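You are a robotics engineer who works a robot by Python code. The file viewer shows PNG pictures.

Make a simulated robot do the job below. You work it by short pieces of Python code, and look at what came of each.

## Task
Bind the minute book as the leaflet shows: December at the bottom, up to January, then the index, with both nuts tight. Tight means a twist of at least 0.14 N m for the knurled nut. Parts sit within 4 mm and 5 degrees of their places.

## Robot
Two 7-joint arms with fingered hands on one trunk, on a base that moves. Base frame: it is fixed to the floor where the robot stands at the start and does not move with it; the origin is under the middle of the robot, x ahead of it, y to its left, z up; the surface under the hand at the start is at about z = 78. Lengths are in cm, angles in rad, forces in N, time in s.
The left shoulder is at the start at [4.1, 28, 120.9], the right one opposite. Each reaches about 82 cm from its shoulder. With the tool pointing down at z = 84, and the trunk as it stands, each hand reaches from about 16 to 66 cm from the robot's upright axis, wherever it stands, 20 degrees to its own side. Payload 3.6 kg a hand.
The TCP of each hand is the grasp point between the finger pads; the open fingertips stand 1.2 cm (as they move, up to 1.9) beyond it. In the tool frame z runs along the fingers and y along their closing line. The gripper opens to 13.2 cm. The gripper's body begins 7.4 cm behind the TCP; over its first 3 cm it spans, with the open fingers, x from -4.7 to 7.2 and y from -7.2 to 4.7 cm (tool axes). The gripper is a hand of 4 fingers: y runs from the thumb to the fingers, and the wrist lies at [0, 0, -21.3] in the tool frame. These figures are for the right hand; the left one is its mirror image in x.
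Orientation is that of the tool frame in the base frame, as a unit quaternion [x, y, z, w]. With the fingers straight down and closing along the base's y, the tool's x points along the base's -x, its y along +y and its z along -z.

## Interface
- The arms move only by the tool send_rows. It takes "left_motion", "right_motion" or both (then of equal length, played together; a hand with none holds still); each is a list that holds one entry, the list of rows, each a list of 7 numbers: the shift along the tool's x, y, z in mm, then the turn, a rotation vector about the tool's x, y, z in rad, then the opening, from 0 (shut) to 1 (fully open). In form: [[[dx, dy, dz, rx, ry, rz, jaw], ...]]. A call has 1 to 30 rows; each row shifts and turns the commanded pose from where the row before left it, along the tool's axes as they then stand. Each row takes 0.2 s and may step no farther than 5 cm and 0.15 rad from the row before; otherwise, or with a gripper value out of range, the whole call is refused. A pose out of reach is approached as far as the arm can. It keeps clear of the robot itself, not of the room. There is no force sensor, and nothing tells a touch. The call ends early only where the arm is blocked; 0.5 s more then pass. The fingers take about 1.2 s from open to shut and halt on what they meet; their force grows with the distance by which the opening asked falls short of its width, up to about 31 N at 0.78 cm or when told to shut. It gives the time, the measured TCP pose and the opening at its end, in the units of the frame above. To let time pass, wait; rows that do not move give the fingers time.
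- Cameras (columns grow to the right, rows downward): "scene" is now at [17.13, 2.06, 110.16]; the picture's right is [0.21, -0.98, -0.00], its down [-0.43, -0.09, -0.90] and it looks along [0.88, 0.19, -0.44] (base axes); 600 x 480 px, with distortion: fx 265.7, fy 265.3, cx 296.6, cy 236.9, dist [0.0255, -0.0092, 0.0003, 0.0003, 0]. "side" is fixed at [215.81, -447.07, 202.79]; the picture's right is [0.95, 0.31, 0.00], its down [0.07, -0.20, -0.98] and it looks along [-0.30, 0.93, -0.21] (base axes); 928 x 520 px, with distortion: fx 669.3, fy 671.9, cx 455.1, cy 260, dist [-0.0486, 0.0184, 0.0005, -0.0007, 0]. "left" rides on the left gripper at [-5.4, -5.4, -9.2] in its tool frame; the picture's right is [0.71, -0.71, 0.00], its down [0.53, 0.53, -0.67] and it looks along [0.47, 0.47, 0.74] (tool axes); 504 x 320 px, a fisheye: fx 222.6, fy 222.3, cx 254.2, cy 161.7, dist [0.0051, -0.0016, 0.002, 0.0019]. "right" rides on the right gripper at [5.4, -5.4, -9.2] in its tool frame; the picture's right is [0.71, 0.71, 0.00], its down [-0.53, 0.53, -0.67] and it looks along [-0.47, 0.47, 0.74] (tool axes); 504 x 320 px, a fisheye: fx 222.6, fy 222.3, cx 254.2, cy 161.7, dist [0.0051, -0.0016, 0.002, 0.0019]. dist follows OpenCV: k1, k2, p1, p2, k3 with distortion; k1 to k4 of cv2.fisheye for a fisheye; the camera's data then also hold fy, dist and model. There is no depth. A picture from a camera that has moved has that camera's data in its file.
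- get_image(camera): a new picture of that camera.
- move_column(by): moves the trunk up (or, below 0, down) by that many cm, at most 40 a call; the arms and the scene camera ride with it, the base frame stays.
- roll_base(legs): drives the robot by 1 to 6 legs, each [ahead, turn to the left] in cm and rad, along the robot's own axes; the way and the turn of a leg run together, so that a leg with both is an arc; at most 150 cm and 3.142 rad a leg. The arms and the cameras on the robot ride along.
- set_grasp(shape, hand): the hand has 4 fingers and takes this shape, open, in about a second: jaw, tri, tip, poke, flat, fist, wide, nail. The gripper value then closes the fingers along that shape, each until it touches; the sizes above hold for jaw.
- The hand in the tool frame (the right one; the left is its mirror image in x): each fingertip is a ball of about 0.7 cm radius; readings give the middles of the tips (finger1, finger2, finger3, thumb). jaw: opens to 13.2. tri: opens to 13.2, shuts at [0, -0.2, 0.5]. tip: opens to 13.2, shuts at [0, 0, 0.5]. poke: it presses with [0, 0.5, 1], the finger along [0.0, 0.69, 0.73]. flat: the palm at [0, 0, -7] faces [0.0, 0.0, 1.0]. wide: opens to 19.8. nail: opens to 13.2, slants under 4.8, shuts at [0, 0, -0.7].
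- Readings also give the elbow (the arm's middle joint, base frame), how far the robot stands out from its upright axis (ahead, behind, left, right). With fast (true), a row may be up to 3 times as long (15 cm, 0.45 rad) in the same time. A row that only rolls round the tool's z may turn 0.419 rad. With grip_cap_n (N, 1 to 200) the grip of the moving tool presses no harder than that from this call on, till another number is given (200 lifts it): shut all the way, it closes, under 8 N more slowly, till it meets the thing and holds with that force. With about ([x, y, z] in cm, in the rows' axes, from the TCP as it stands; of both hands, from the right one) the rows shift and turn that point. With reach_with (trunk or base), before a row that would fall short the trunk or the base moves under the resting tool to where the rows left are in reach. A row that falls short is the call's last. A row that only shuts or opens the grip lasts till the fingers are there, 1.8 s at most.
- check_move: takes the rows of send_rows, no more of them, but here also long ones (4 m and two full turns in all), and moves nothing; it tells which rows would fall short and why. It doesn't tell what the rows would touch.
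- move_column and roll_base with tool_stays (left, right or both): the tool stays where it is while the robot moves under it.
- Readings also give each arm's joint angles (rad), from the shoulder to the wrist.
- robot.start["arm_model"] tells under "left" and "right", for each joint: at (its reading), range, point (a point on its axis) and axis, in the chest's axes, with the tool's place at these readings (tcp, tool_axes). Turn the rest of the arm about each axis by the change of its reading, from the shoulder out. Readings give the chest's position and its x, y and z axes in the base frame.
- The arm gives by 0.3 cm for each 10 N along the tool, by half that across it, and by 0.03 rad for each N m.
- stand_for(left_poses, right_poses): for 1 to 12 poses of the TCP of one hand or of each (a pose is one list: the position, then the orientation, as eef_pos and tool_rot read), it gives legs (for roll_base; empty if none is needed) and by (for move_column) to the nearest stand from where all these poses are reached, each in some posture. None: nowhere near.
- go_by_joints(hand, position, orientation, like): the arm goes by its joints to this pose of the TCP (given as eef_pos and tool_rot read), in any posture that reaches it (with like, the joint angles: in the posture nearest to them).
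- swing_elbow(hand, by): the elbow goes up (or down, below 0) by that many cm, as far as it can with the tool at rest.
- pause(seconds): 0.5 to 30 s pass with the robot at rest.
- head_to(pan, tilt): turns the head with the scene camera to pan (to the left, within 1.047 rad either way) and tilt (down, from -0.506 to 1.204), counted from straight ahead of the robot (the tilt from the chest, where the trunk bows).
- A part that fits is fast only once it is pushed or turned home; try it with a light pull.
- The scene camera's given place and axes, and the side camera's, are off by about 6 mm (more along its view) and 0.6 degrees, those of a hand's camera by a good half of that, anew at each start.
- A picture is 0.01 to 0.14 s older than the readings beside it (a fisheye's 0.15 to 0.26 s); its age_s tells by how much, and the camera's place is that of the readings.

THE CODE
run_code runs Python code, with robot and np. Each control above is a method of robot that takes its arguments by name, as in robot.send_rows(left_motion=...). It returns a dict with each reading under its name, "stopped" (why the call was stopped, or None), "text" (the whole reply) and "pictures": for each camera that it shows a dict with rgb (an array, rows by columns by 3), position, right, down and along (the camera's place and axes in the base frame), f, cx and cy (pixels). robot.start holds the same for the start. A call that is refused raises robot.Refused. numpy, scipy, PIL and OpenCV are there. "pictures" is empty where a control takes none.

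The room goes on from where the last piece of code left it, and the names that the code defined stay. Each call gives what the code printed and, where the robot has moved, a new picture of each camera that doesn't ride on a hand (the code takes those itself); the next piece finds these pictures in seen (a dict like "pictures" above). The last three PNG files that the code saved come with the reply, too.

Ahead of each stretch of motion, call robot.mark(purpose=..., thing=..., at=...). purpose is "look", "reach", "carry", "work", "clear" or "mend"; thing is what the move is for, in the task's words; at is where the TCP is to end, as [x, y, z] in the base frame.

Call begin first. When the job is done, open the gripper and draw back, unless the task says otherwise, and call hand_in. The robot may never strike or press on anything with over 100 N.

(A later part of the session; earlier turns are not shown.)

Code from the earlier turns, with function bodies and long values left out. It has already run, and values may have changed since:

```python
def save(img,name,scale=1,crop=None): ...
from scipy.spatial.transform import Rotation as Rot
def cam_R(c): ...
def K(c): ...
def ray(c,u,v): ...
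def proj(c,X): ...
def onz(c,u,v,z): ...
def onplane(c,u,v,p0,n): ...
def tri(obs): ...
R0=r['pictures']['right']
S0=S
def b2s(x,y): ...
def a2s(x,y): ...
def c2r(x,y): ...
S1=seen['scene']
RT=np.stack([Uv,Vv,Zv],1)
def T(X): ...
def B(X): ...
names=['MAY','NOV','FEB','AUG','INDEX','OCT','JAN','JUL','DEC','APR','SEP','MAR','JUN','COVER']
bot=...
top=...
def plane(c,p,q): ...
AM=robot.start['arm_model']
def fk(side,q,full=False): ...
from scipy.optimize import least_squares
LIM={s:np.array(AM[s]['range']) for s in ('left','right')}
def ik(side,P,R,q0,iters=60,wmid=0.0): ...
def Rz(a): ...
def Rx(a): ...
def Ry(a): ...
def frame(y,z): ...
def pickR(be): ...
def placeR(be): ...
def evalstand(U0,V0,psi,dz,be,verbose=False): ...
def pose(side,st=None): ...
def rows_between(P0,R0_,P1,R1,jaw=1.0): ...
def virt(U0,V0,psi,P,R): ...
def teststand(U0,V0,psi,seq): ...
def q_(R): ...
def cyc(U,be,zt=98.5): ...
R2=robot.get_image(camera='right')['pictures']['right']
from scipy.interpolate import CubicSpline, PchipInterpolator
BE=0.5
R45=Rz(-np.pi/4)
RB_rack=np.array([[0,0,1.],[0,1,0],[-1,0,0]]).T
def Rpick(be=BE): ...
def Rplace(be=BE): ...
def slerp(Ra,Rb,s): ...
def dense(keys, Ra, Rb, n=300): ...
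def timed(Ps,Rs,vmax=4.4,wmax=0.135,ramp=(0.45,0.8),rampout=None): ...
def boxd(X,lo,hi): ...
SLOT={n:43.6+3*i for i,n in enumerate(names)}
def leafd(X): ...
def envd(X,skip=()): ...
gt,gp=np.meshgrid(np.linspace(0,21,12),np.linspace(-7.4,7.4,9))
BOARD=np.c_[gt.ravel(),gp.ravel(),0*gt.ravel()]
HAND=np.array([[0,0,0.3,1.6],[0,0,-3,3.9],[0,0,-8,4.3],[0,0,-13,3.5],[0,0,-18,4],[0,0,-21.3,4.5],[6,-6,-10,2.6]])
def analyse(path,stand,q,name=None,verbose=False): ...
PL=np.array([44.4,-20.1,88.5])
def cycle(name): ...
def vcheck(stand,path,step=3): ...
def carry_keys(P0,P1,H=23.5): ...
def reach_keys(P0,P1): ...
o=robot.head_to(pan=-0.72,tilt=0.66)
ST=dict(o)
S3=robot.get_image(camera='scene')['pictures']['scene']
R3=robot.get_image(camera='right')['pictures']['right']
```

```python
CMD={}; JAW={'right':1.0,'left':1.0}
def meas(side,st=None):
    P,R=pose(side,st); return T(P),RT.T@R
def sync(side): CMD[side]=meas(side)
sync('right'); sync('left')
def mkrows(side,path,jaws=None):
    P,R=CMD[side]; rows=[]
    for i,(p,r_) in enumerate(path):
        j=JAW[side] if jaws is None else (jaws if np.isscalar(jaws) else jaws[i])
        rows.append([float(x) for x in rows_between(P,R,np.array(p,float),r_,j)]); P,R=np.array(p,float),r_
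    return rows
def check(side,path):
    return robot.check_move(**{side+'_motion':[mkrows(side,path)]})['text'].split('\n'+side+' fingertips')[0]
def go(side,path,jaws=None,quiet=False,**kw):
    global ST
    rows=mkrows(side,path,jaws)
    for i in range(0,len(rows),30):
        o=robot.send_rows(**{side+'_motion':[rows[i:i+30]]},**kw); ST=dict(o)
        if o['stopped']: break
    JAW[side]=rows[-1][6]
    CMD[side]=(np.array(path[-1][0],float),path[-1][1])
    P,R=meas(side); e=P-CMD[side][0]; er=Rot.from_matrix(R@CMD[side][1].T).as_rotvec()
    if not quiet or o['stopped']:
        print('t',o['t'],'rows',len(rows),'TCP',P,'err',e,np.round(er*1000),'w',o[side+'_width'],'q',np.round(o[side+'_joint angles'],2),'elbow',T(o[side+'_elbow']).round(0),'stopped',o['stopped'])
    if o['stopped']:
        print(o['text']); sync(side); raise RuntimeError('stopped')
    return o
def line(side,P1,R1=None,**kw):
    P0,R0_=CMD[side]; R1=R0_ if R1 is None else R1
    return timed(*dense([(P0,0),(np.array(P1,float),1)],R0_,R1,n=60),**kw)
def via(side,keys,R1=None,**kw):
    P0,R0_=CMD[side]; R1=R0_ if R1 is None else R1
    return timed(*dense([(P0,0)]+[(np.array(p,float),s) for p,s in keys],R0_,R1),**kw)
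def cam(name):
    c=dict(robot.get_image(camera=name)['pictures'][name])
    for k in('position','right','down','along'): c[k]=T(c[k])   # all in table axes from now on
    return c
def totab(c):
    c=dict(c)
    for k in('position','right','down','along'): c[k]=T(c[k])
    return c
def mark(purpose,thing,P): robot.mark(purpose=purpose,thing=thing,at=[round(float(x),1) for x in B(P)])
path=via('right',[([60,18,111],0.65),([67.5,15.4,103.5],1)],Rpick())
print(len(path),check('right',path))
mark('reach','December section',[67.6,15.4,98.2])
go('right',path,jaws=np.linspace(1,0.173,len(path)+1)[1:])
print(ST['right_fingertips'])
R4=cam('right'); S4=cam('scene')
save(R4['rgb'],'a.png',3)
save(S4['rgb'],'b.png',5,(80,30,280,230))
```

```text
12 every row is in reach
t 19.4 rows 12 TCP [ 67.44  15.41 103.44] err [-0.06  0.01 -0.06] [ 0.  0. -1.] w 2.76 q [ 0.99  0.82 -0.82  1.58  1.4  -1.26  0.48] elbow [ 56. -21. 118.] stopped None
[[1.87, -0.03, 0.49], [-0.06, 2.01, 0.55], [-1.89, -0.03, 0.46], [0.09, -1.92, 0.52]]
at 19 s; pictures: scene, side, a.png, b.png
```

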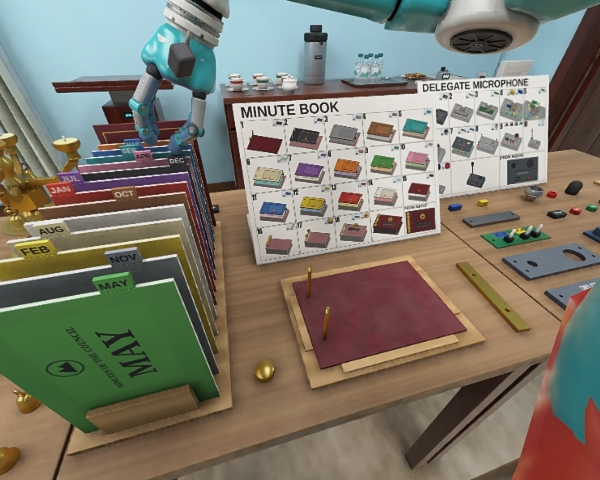

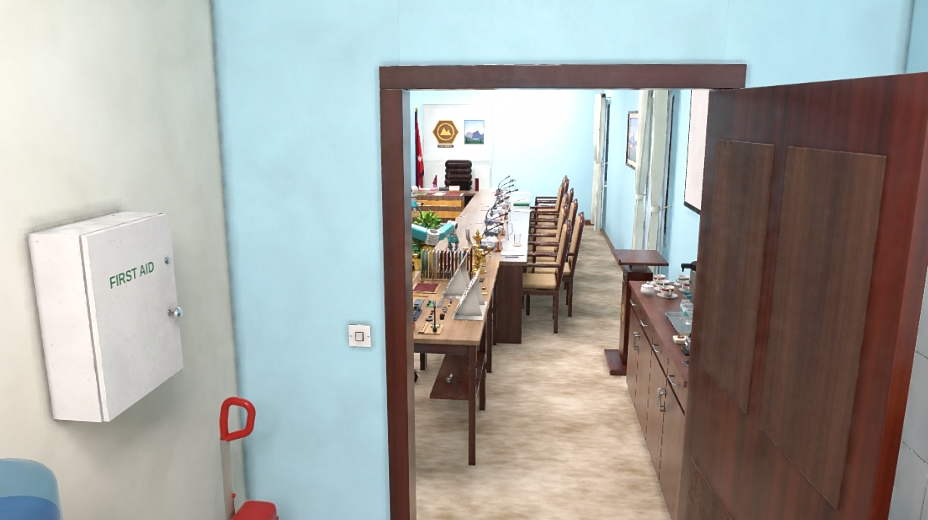

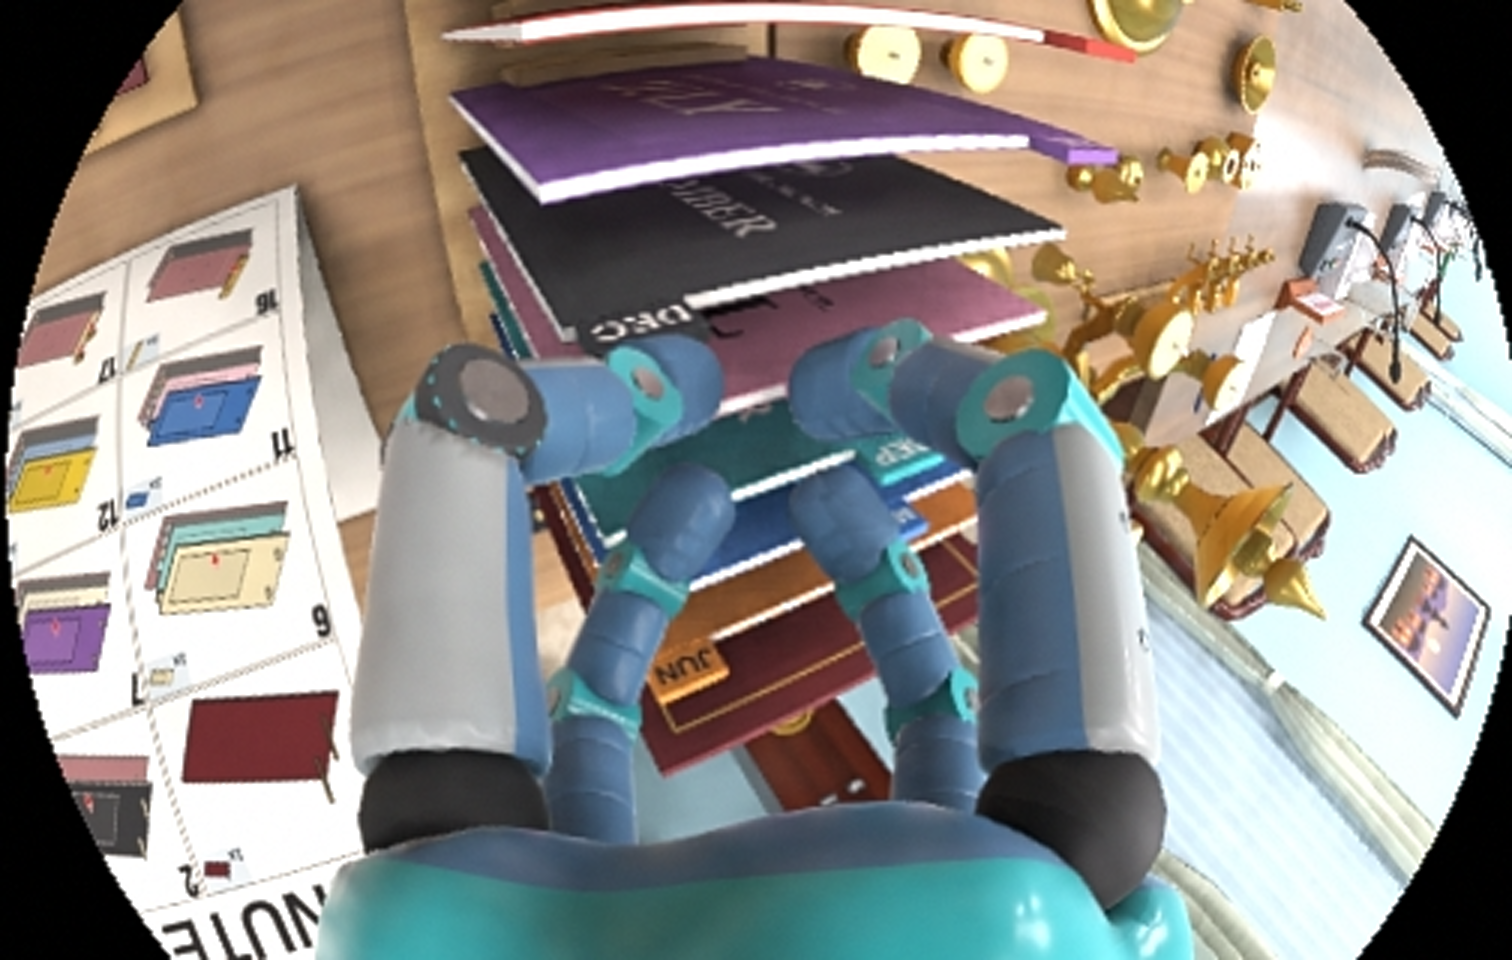

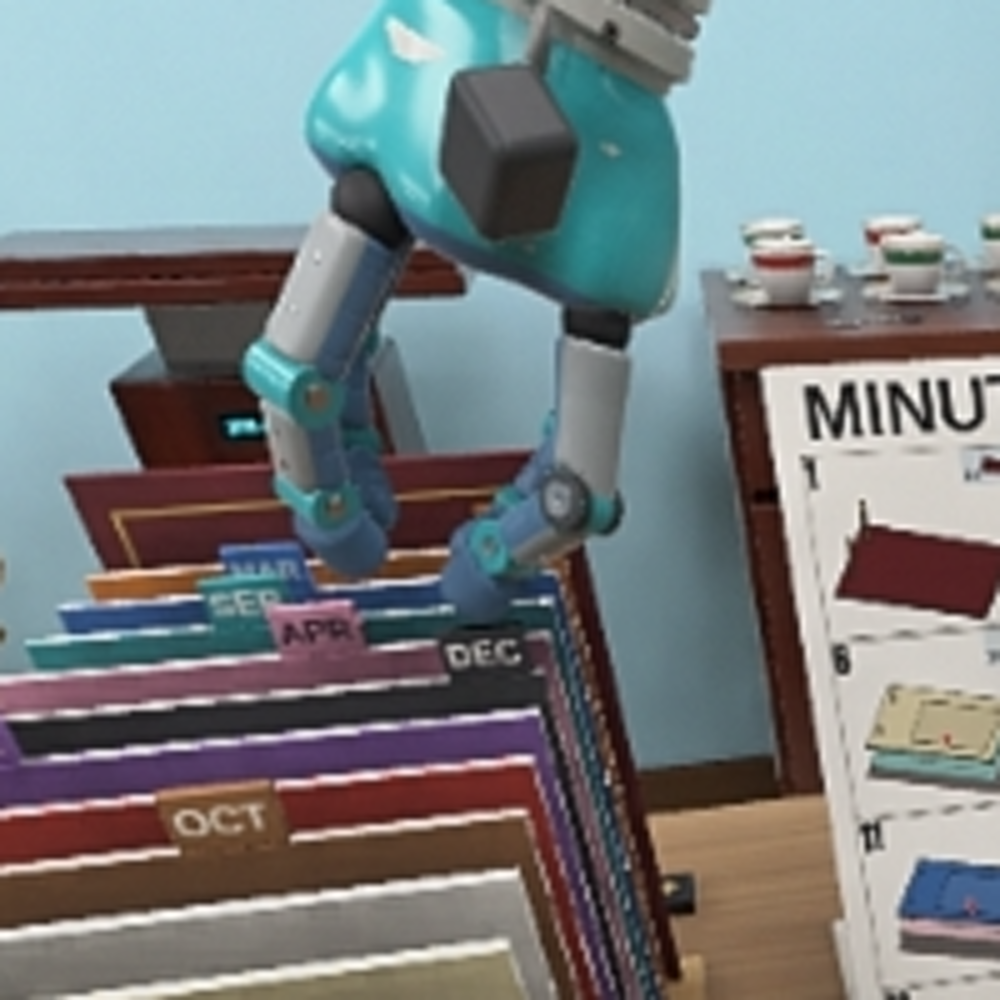

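```python
save(S4['rgb'],'a.png',6,(270,245,540,400))
save(R2['rgb'],'b.png',6,(90,0,345,145))
save(R4['rgb'],'c.png',6,(135,0,385,190))
```

```text
at 19 s; pictures: a.png, b.png, c.png
```

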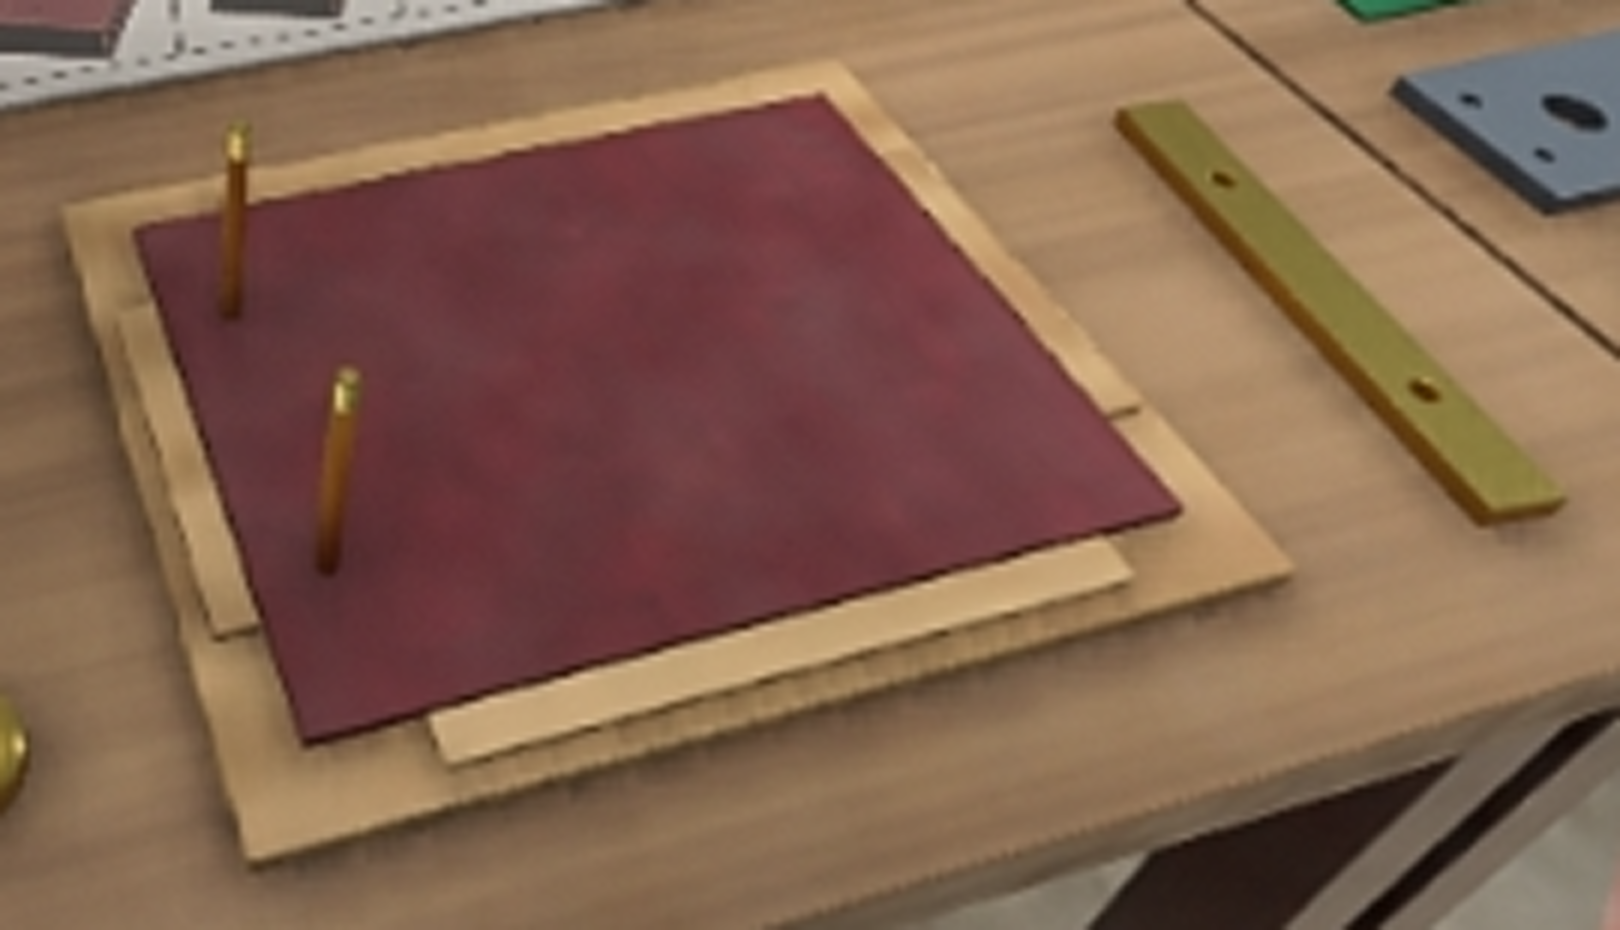

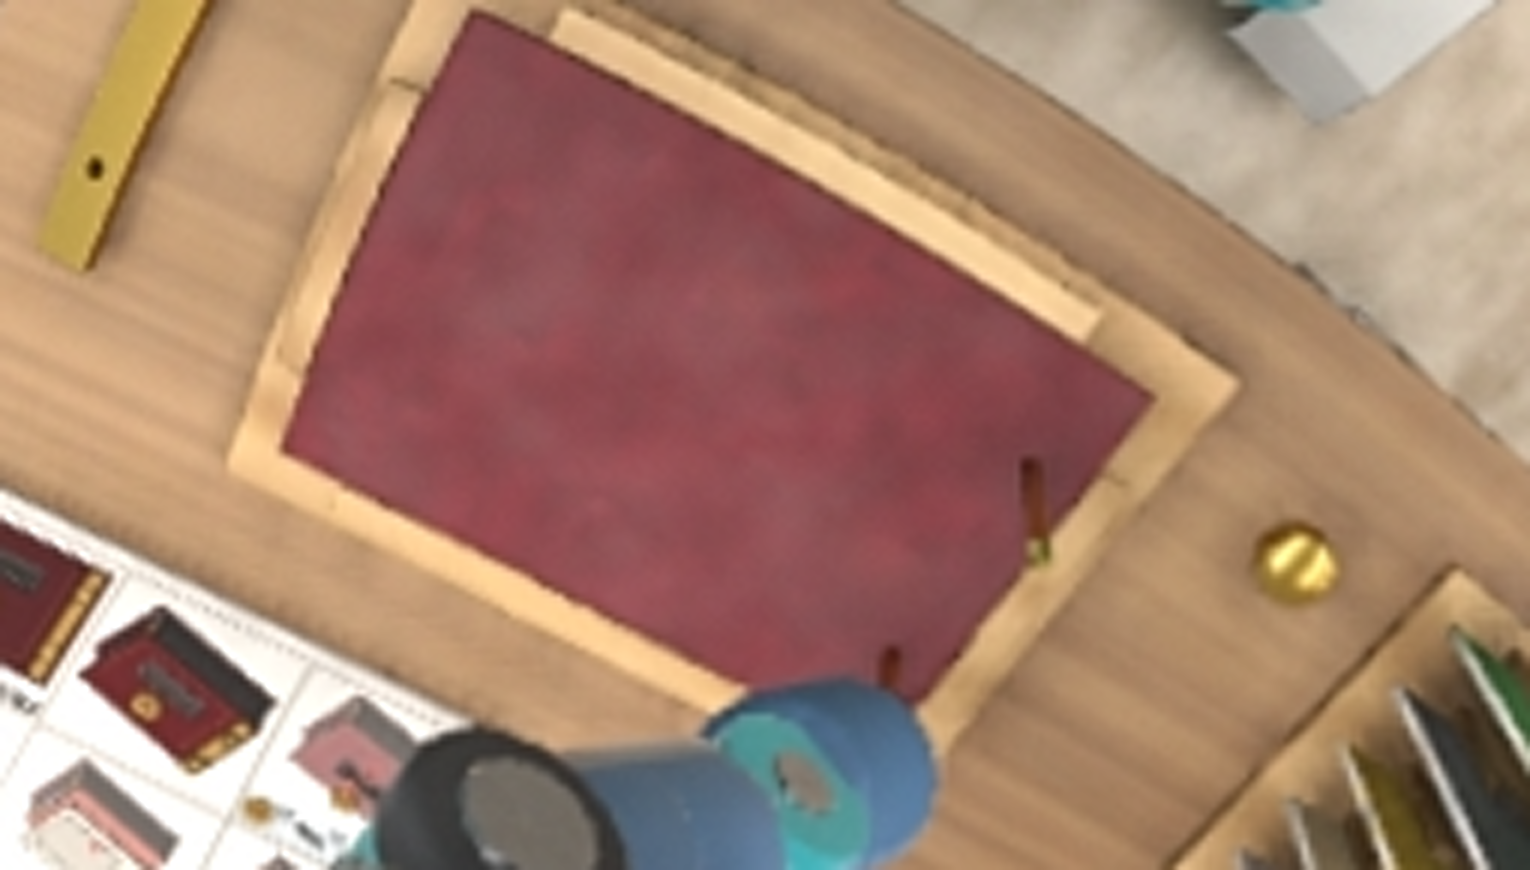

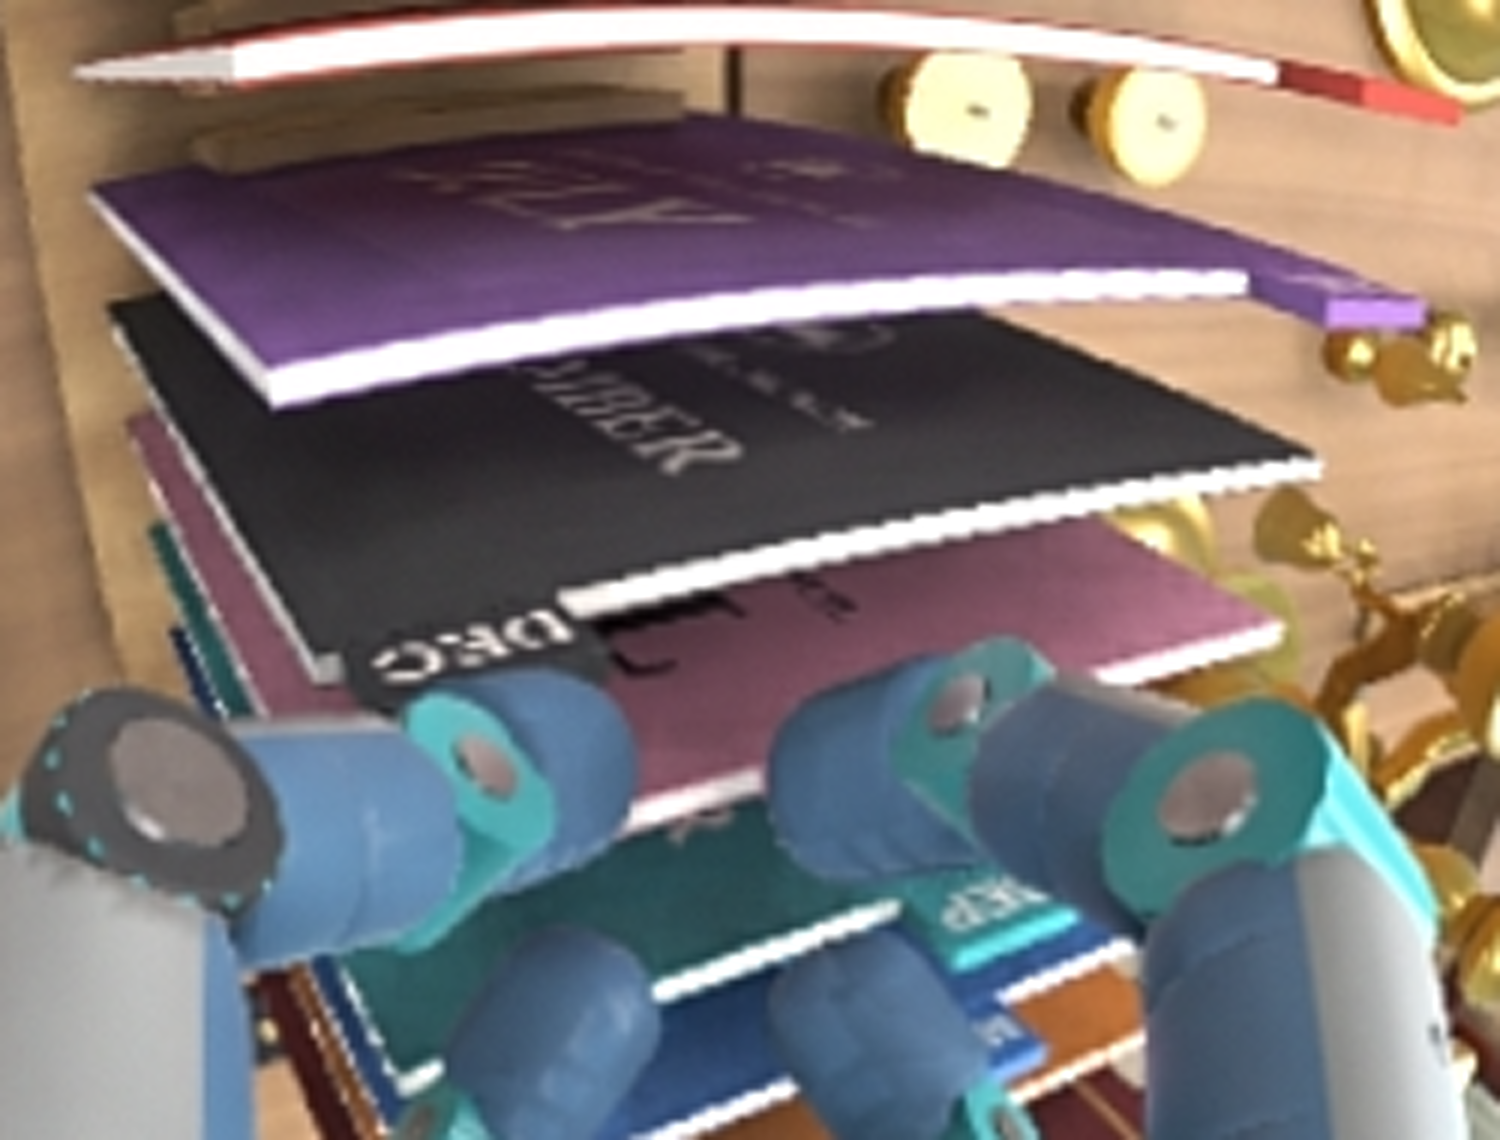

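```python
save(S3['rgb'],'a.png',5,(0,110,250,430))
save(R3['rgb'],'b.png',5,(15,0,320,170))
```

```text
at 19 s; pictures: a.png, b.png
```

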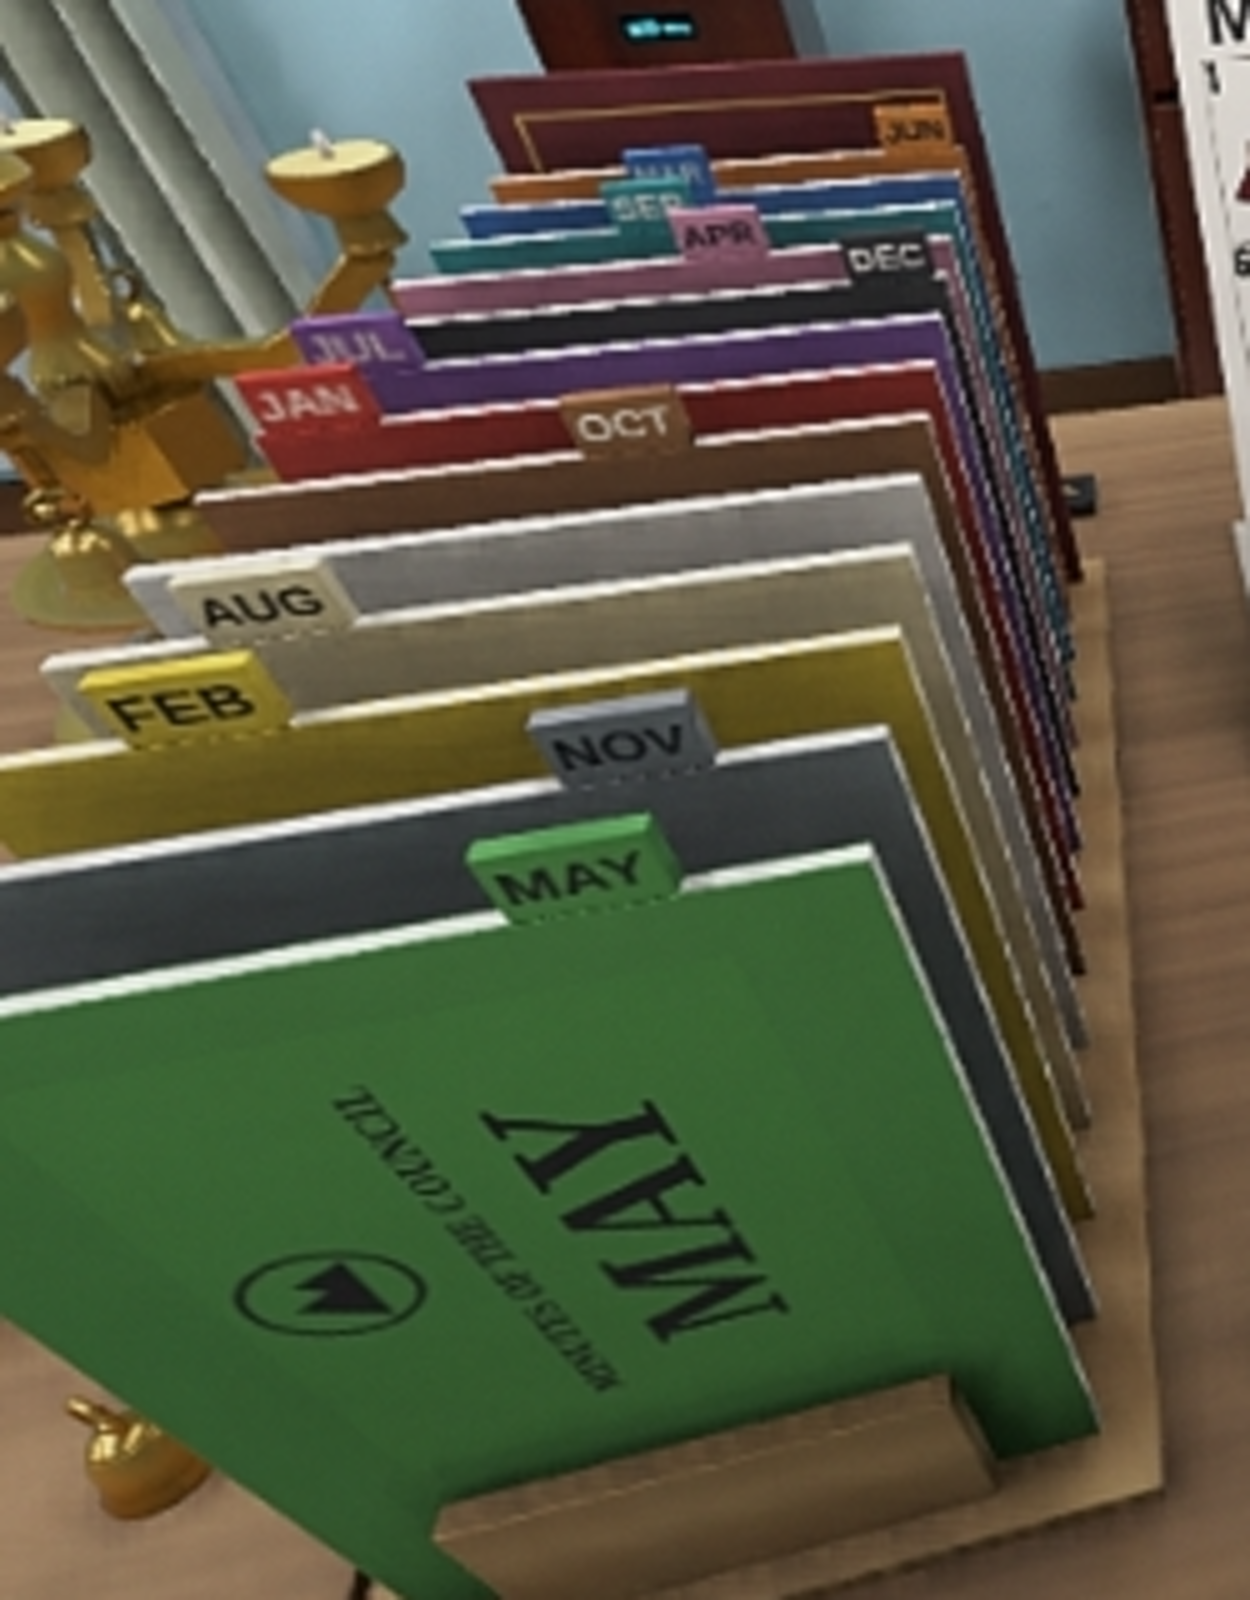

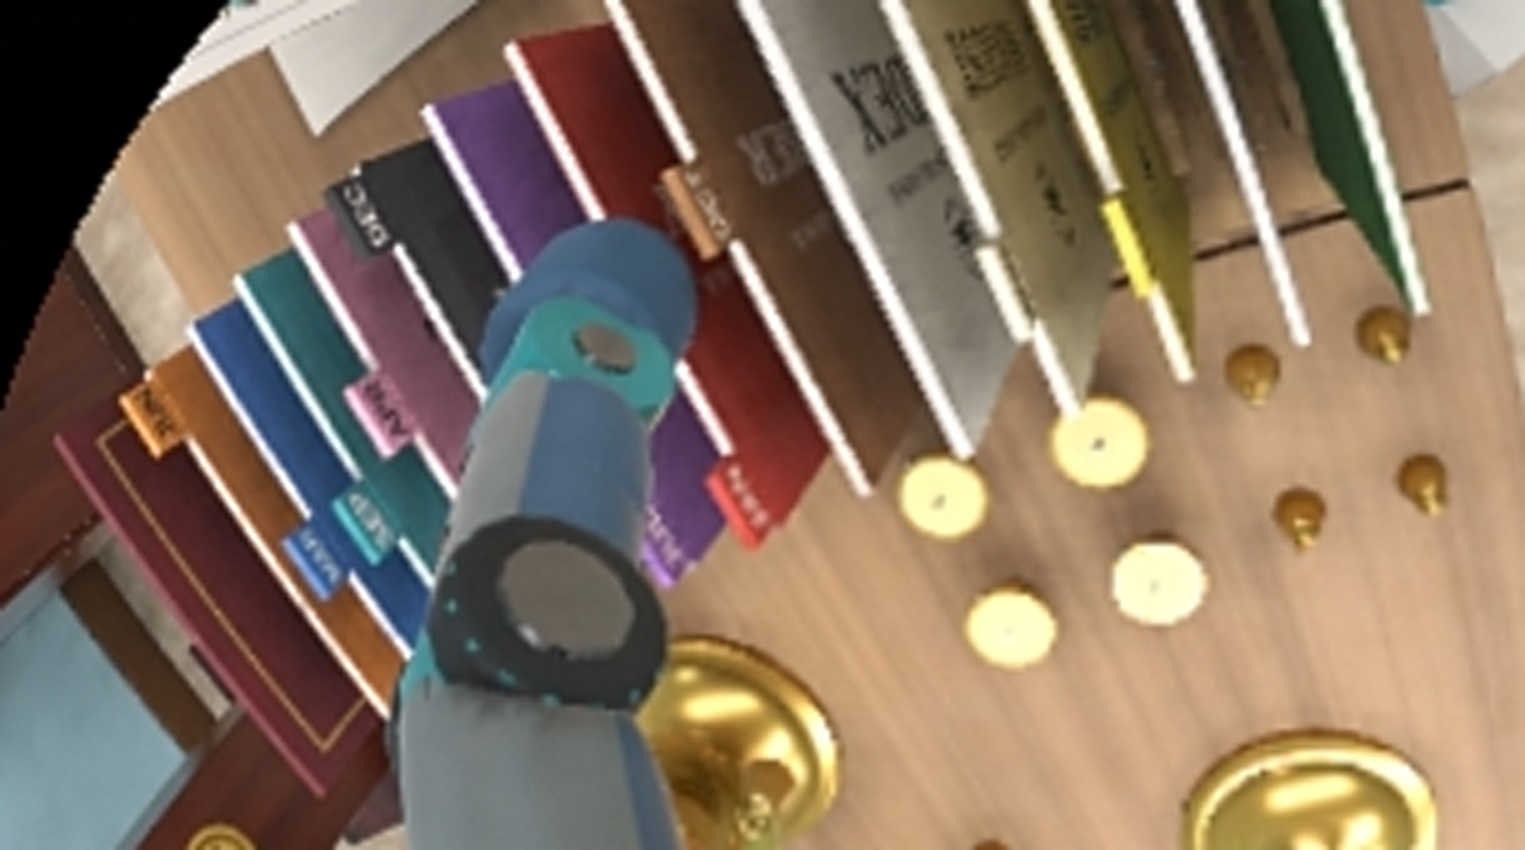

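```python
VIEWS={'S0':(totab(S0),'scene',0),'S1':(totab(S1),'scene',0),'S3':(totab(S3),'scene',1),'R0':(totab(R0),'right',0),'R3':(totab(R3),'right',1),'R4':(R4,'right',1)}
OBS=[]
def addobs(view,z,org,d,w=1.):
    for k,(x,y) in d.items(): OBS.append((view,k,org[0]+(x+.5)/z-.5,org[1]+(y+.5)/z-.5,w))
addobs('S0',4,(220,230),dict(cFL=(273,504),cFR=(965,520),cBL=(290,224),cBR=(789,233),p1b=(328,415),p1t=(330,259),p2t=(330,135),hf=(1090,336),hn=(1215,497),jFL=(214,565),jFR=(1051,585),jBL=(251,209),jBR=(808,217)))
addobs('S1',4,(200,0),dict(cFL=(338,375),cFR=(1078,378),cBL=(350,55),cBR=(989,57),p1b=(397,285),p1t=(401,17),hf=(1307,185),hn=(1355,353),jFL=(276,434),jFR=(1142,438),jBL=(302,38),jBR=(1022,41)))
addobs('S3',6,(270,245),dict(cFL=(302,738),cFR=(1184,509),cBL=(134,229),cBR=(823,92),p1b=(328,565),p1t=(349,375),p2b=(231,312),p2t=(239,127),hf=(1223,179),hn=(1424,389),jFL=(247,860),jFR=(1295,570),jBL=(63,207),jBR=(836,60)))
addobs('R0',6,(90,0),dict(cFR=(474,9),cFL=(1158,397),cBR=(280,452),p1b=(1030,465),p1t=(1040,559),p2b=(890,656),hf=(95,167),jFL=(1242,383),jBR=(226,465)))
addobs('R0',7,(220,85),dict(p2t=(118,302),jBL=(135,345),TR_FEB=(872,832),TR_OCT=(578,1016),TR_JAN=(496,1066),TR_JUL=(424,1113),TR_APR=(290,1191),TR_SEP=(234,1222),TR_MAR=(184,1252)))
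addobs('S3',5,(0,110),dict(TR_MAY=(870,851),TR_NOV=(887,732),TR_FEB=(899,632),TR_AUG=(910,548),TR_INDEX=(919,477),TR_OCT=(927,415),TR_JAN=(933,363),TR_JUL=(938,316),TR_DEC=(944,273),TR_APR=(949,237),TR_SEP=(954,204),TR_MAR=(958,173),TR_COVER=(962,55),TL_AUG=(44,668),TL_INDEX=(126,574),TL_OCT=(195,498),TL_APR=(391,287),TL_SEP=(429,245),TL_MAR=(461,209),TL_JUN=(490,179),TL_COVER=(468,83)))
addobs('R3',5,(15,0),dict(TR_JAN=(509,46),TR_JUL=(427,107),TR_APR=(292,226),TR_SEP=(238,280),TR_MAR=(191,329),TR_COVER=(57,437),TL_MAY=(1422,313),TL_NOV=(1302,345),TL_FEB=(1187,380),TL_AUG=(1073,416),TL_INDEX=(966,457),TL_OCT=(867,494),TL_COVER=(323,795)))
addobs('R4',6,(135,0),dict(TR_JAN=(233,63),TR_JUL=(271,391),TR_DEC=(318,668),TR_SEP=(401,1087),TL_DEC=(1321,466),TL_APR=(1283,631),BR_JAN=(76,73),BR_JUL=(89,195),BR_DEC=(108,308),BR_APR=(127,420)))
addobs('R4',3,(0,0),dict(jBL=(197,107)),0.6)
addobs('S0',4,(0,100),{'TR_'+n:p for n,p in zip(names,top) if n not in('DEC','JUN')},0.7)
addobs('S0',4,(0,100),{'BR_'+n:p for n,p in zip(names,bot) if n in('JAN','JUL','DEC','APR')},0.7)
addobs('S0',4,(0,100),dict(TL_MAY=(71,451),TL_NOV=(168,413)),0.7)
def adj(c,m):
    c=dict(c); R=cam_R(c); u,_,vt=np.linalg.svd(R); R=u@vt
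    c['position']=c['position']+R@m[:3]; R=R@Rot.from_rotvec(m[3:]).as_matrix()
    c['right'],c['down'],c['along']=R.T; return c
def shift(c,b):
    c=dict(c); R=Rz(b[2]); c['position']=R@c['position']+[b[0],b[1],0]
    for k in('right','down','along'): c[k]=R@c[k]
    return c
def bundle(known={}):
    cnt={}
    for o_ in OBS: cnt[o_[1]]=cnt.get(o_[1],0)+1
    keys=[k for k in cnt if cnt[k]>1 and k not in known]; vs=list(VIEWS)
    X0=np.array([tri([(VIEWS[v][0],u,w) for v,k2,u,w,_ in OBS if k2==k])[0] for k in keys])
    nv=len(vs)
    def cams(x):
        out={}
        for i,v in enumerate(vs):
            c,kind,st=VIEWS[v]
            c=adj(c,x[0:6] if kind=='scene' else x[6:12]); c=adj(c,x[15+6*i:21+6*i])
            if st==0: c=shift(c,x[12:15])
            out[v]=c
        return out
    def res(x):
        C=cams(x); X=dict(zip(keys,x[15+6*nv:].reshape(-1,3))); X.update(known); r_=[]
        for v in vs:
            ob=[o_ for o_ in OBS if o_[0]==v and o_[1] in X]
            if ob: r_.append(((proj(C[v],[X[o_[1]] for o_ in ob])-[o_[2:4] for o_ in ob])*np.array([o_[4] for o_ in ob])[:,None]/0.3).ravel())
        r_+= [x[0:3]/0.45,x[3:6]/0.008,x[6:9]/0.25,x[9:12]/0.005,x[12:15]/[0.2,0.2,0.003],(x[15:15+6*nv].reshape(-1,6)/[.05,.05,.05,.001,.001,.001]).ravel()]
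        return np.concatenate(r_)
    s=least_squares(res,np.r_[np.zeros(15+6*nv),X0.ravel()],loss='soft_l1')
    X=dict(zip(keys,s.x[15+6*nv:].reshape(-1,3))); C=cams(s.x)
    cov=np.sqrt(np.diag(np.linalg.inv(s.jac.T@s.jac)))
    print('scene',s.x[:3],s.x[3:6]*1000,'+-',cov[:3],cov[3:6]*1000,'\nright',s.x[6:9],s.x[9:12]*1000,'+-',cov[6:9],cov[9:12]*1000,'\nbase',s.x[12:14],s.x[14]*1000)
    Xa=dict(X); Xa.update(known)
    e=[(v,k,np.round(proj(C[v],Xa[k])[0]-[u,w],1)) for v,k,u,w,_ in OBS if k in Xa]
    print('rms',np.sqrt(np.mean([x[2]**2 for x in e])),[x for x in e if np.abs(x[2]).max()>0.7])
    return s.x,X,C
xs,LM,CC=bundle()
for k,v in LM.items(): print(k,v)
```

```text
scene [-0.01 -0.04 -0.35] [-5.25  2.2   0.2 ] +- [0.11 0.1  0.11] [2.96 2.07 2.02] 
right [0.05 0.15 0.19] [-0.87  0.64  3.99] +- [0.1  0.1  0.16] [2.41 2.19 2.48] 
base [0.03 0.1 ] -1.0604424920251816
rms 0.22621651806063647 [('S0', 'jBL', array([0.9, 0. ])), ('R0', 'p2t', array([0. , 0.8])), ('R0', 'TR_FEB', array([-0.2, -1.6]))]
cFL [42.44  0.15 79.28]
cFR [ 42.08 -23.12  79.4 ]
cBL [58.25 -0.05 79.22]
cBR [ 57.96 -23.49  79.27]
p1b [46.3  -1.78 79.38]
p1t [46.25 -1.8  86.83]
p2t [54.17 -1.84 86.83]
hf [ 51.57 -33.47  78.92]
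hn [ 43.64 -32.65  78.9 ]
jFL [40.58  2.07 78.72]
jFR [ 40.18 -24.99  78.86]
jBL [59.94  1.78 78.84]
jBR [ 59.63 -25.25  78.87]
p2b [54.43 -1.89 79.31]
TR_FEB [ 48.29  13.18 100.23]
TR_OCT [ 57.28  13.15 100.03]
TR_JAN [60.2  13.16 99.99]
TR_JUL [63.14 13.13 99.97]
TR_APR [68.97 13.08 99.96]
TR_SEP [71.9  13.05 99.91]
TR_MAR [74.81 13.03 99.92]
TR_MAY [ 42.77  13.3  100.07]
TR_NOV [45.73 13.28 99.98]
TR_AUG [ 51.37  13.19 100.11]
TR_INDEX [54.49 13.2  99.98]
TR_DEC [ 65.95  13.11 100.04]
TR_COVER [ 80.71  12.46 102.22]
TL_AUG [51.68 28.03 99.95]
TL_INDEX [ 54.61  28.   100.01]
TL_OCT [ 57.45  27.93 100.05]
TL_APR [69.06 27.9  99.96]
TL_COVER [ 80.92  28.24 102.24]
TL_MAY [ 42.99  28.16 100.  ]
TL_NOV [ 45.91  28.11 100.02]
BR_JAN [60.15 13.25 79.1 ]
BR_JUL [63.05 13.13 79.09]
BR_DEC [65.79 13.12 79.25]
BR_APR [68.62 13.07 79.26]
at 19 s; pictures: none, as the robot has not moved
```

```python
MOUNT={'scene':xs[0:6].copy(),'right':xs[6:12].copy(),'left':np.zeros(6)}
def camc(name): return adj(cam(name),MOUNT[name])
YR=-0.011
RP=Rz(YR)@Rpick()
def grasp_pt(n):
    c=TRC[n]; return c+Rz(YR)@np.array([0,1.9,-1.7])
TRC={n:LM['TR_'+n].copy() for n in names if 'TR_'+n in LM}
TRC['JUN']=np.array([77.75,13.0,99.93]); TRC['FEB']=np.array([48.55,13.24,100.0]); TRC['AUG']=np.array([51.47,13.2,100.0])
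for n in names:
    if n!='COVER': TRC[n][2]=100.0
Pg=grasp_pt('DEC'); print(Pg)
mark('reach','December section',Pg)
go('right',[(Pg+[0.4,0.1,5.0],RP),(Pg+[0,0,4.2],RP),(Pg+[0,0,2.4],RP),(Pg+[0,0,0.8],RP),(Pg,RP)])
R5=camc('right'); save(R5['rgb'],'a.png',3)
print(ST['right_fingertips'])
```

```text
[65.97 15.01 98.3 ]
t 20.9 rows 5 TCP [65.85 15.08 98.13] err [-0.12  0.07 -0.17] [-2. -1.  1.] w 2.21 q [ 0.9   0.81 -0.87  1.61  1.33 -1.17  0.49] elbow [ 55. -22. 116.] stopped None
[[1.88, 0.06, 0.49], [-0.02, 1.83, 0.41], [-1.84, -0.11, 0.51], [-0.04, -1.86, 0.44]]
at 21 s; pictures: scene, side, a.png
```

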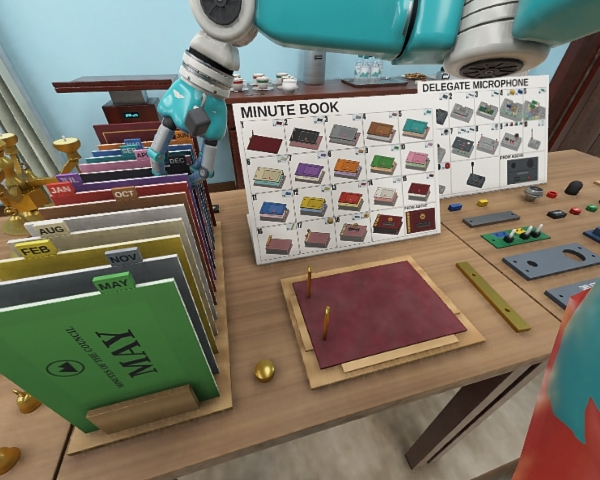

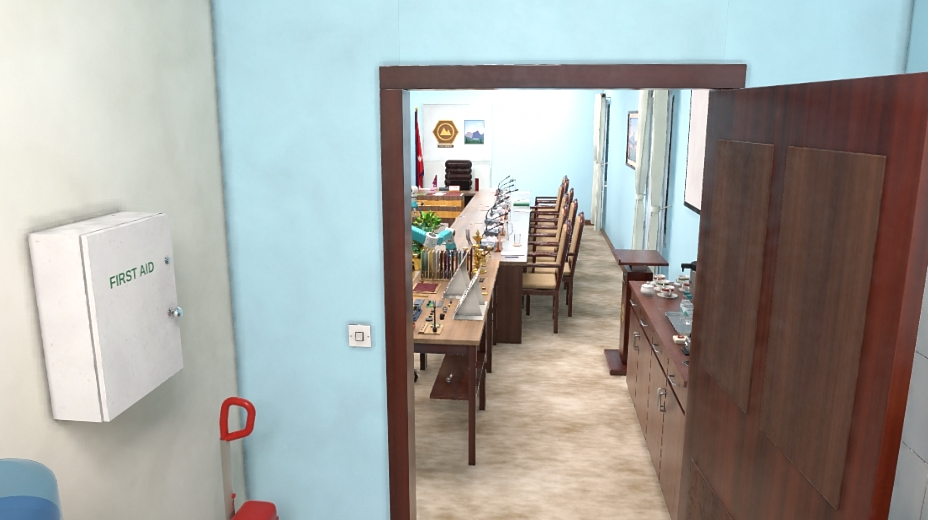

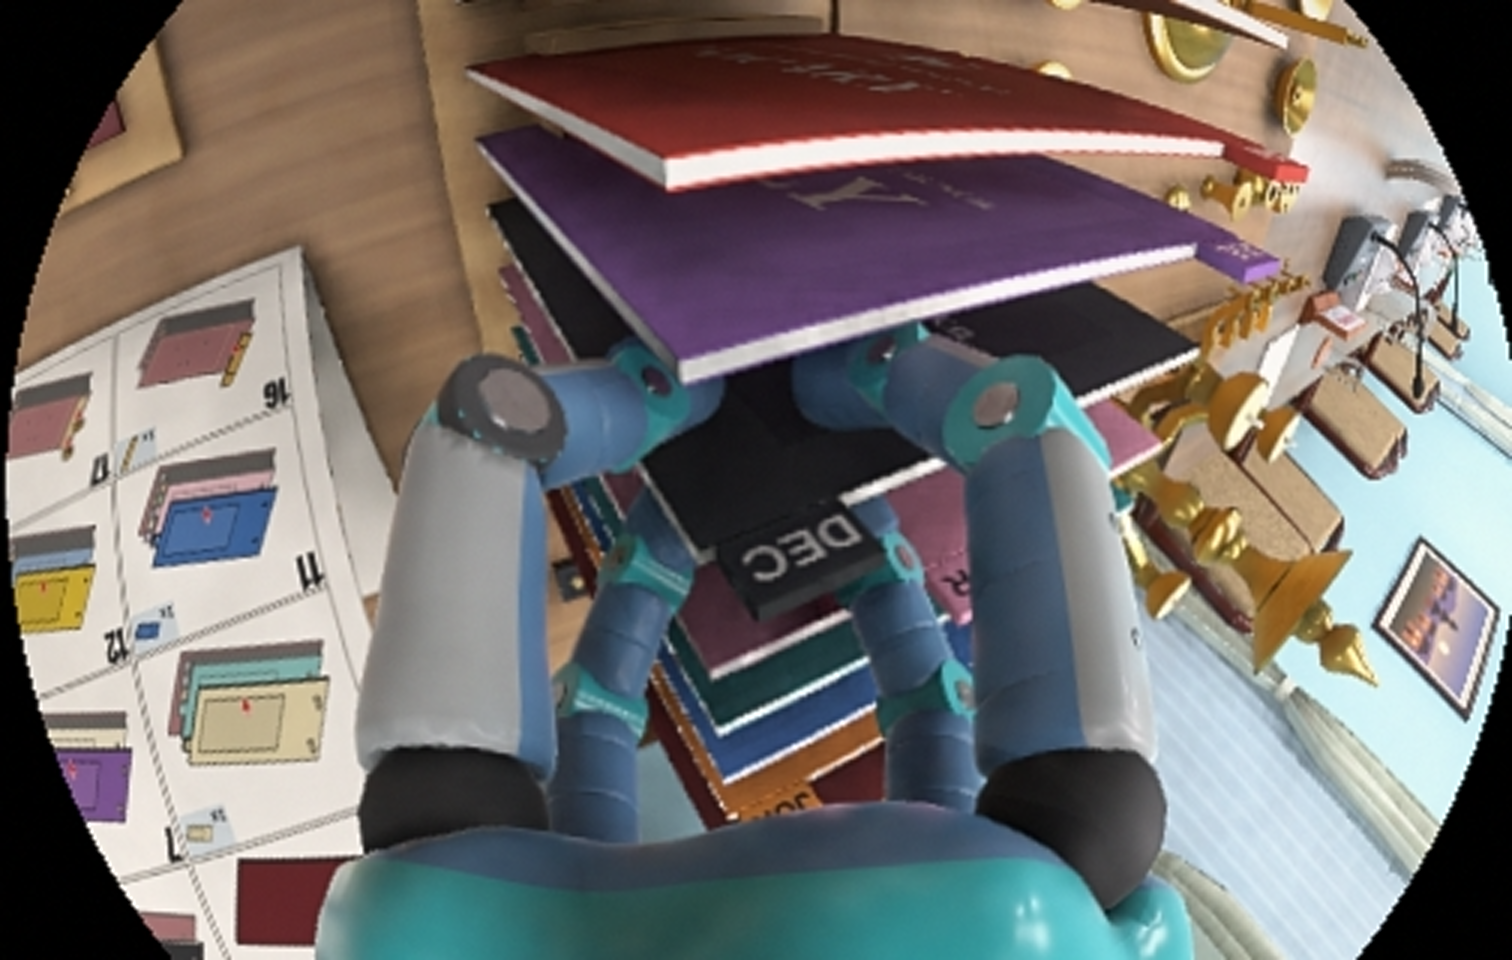

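```python
go('right',[CMD['right']],jaws=0.0)
print(ST['right_fingertips'])
R6=camc('right'); save(R6['rgb'],'a.png',3)
```

```text
t 22.0 rows 1 TCP [66.   15.1  98.21] err [ 0.02  0.09 -0.09] [-2. -1.  1.] w 0.64 q [ 0.9   0.81 -0.87  1.61  1.33 -1.17  0.49] elbow [ 55. -22. 116.] stopped None
[[0.87, 0.05, 0.4], [0.05, 0.8, 0.47], [-0.82, 0.05, 0.45], [-0.04, -0.78, 0.41]]
at 22 s; pictures: scene, side, a.png
```

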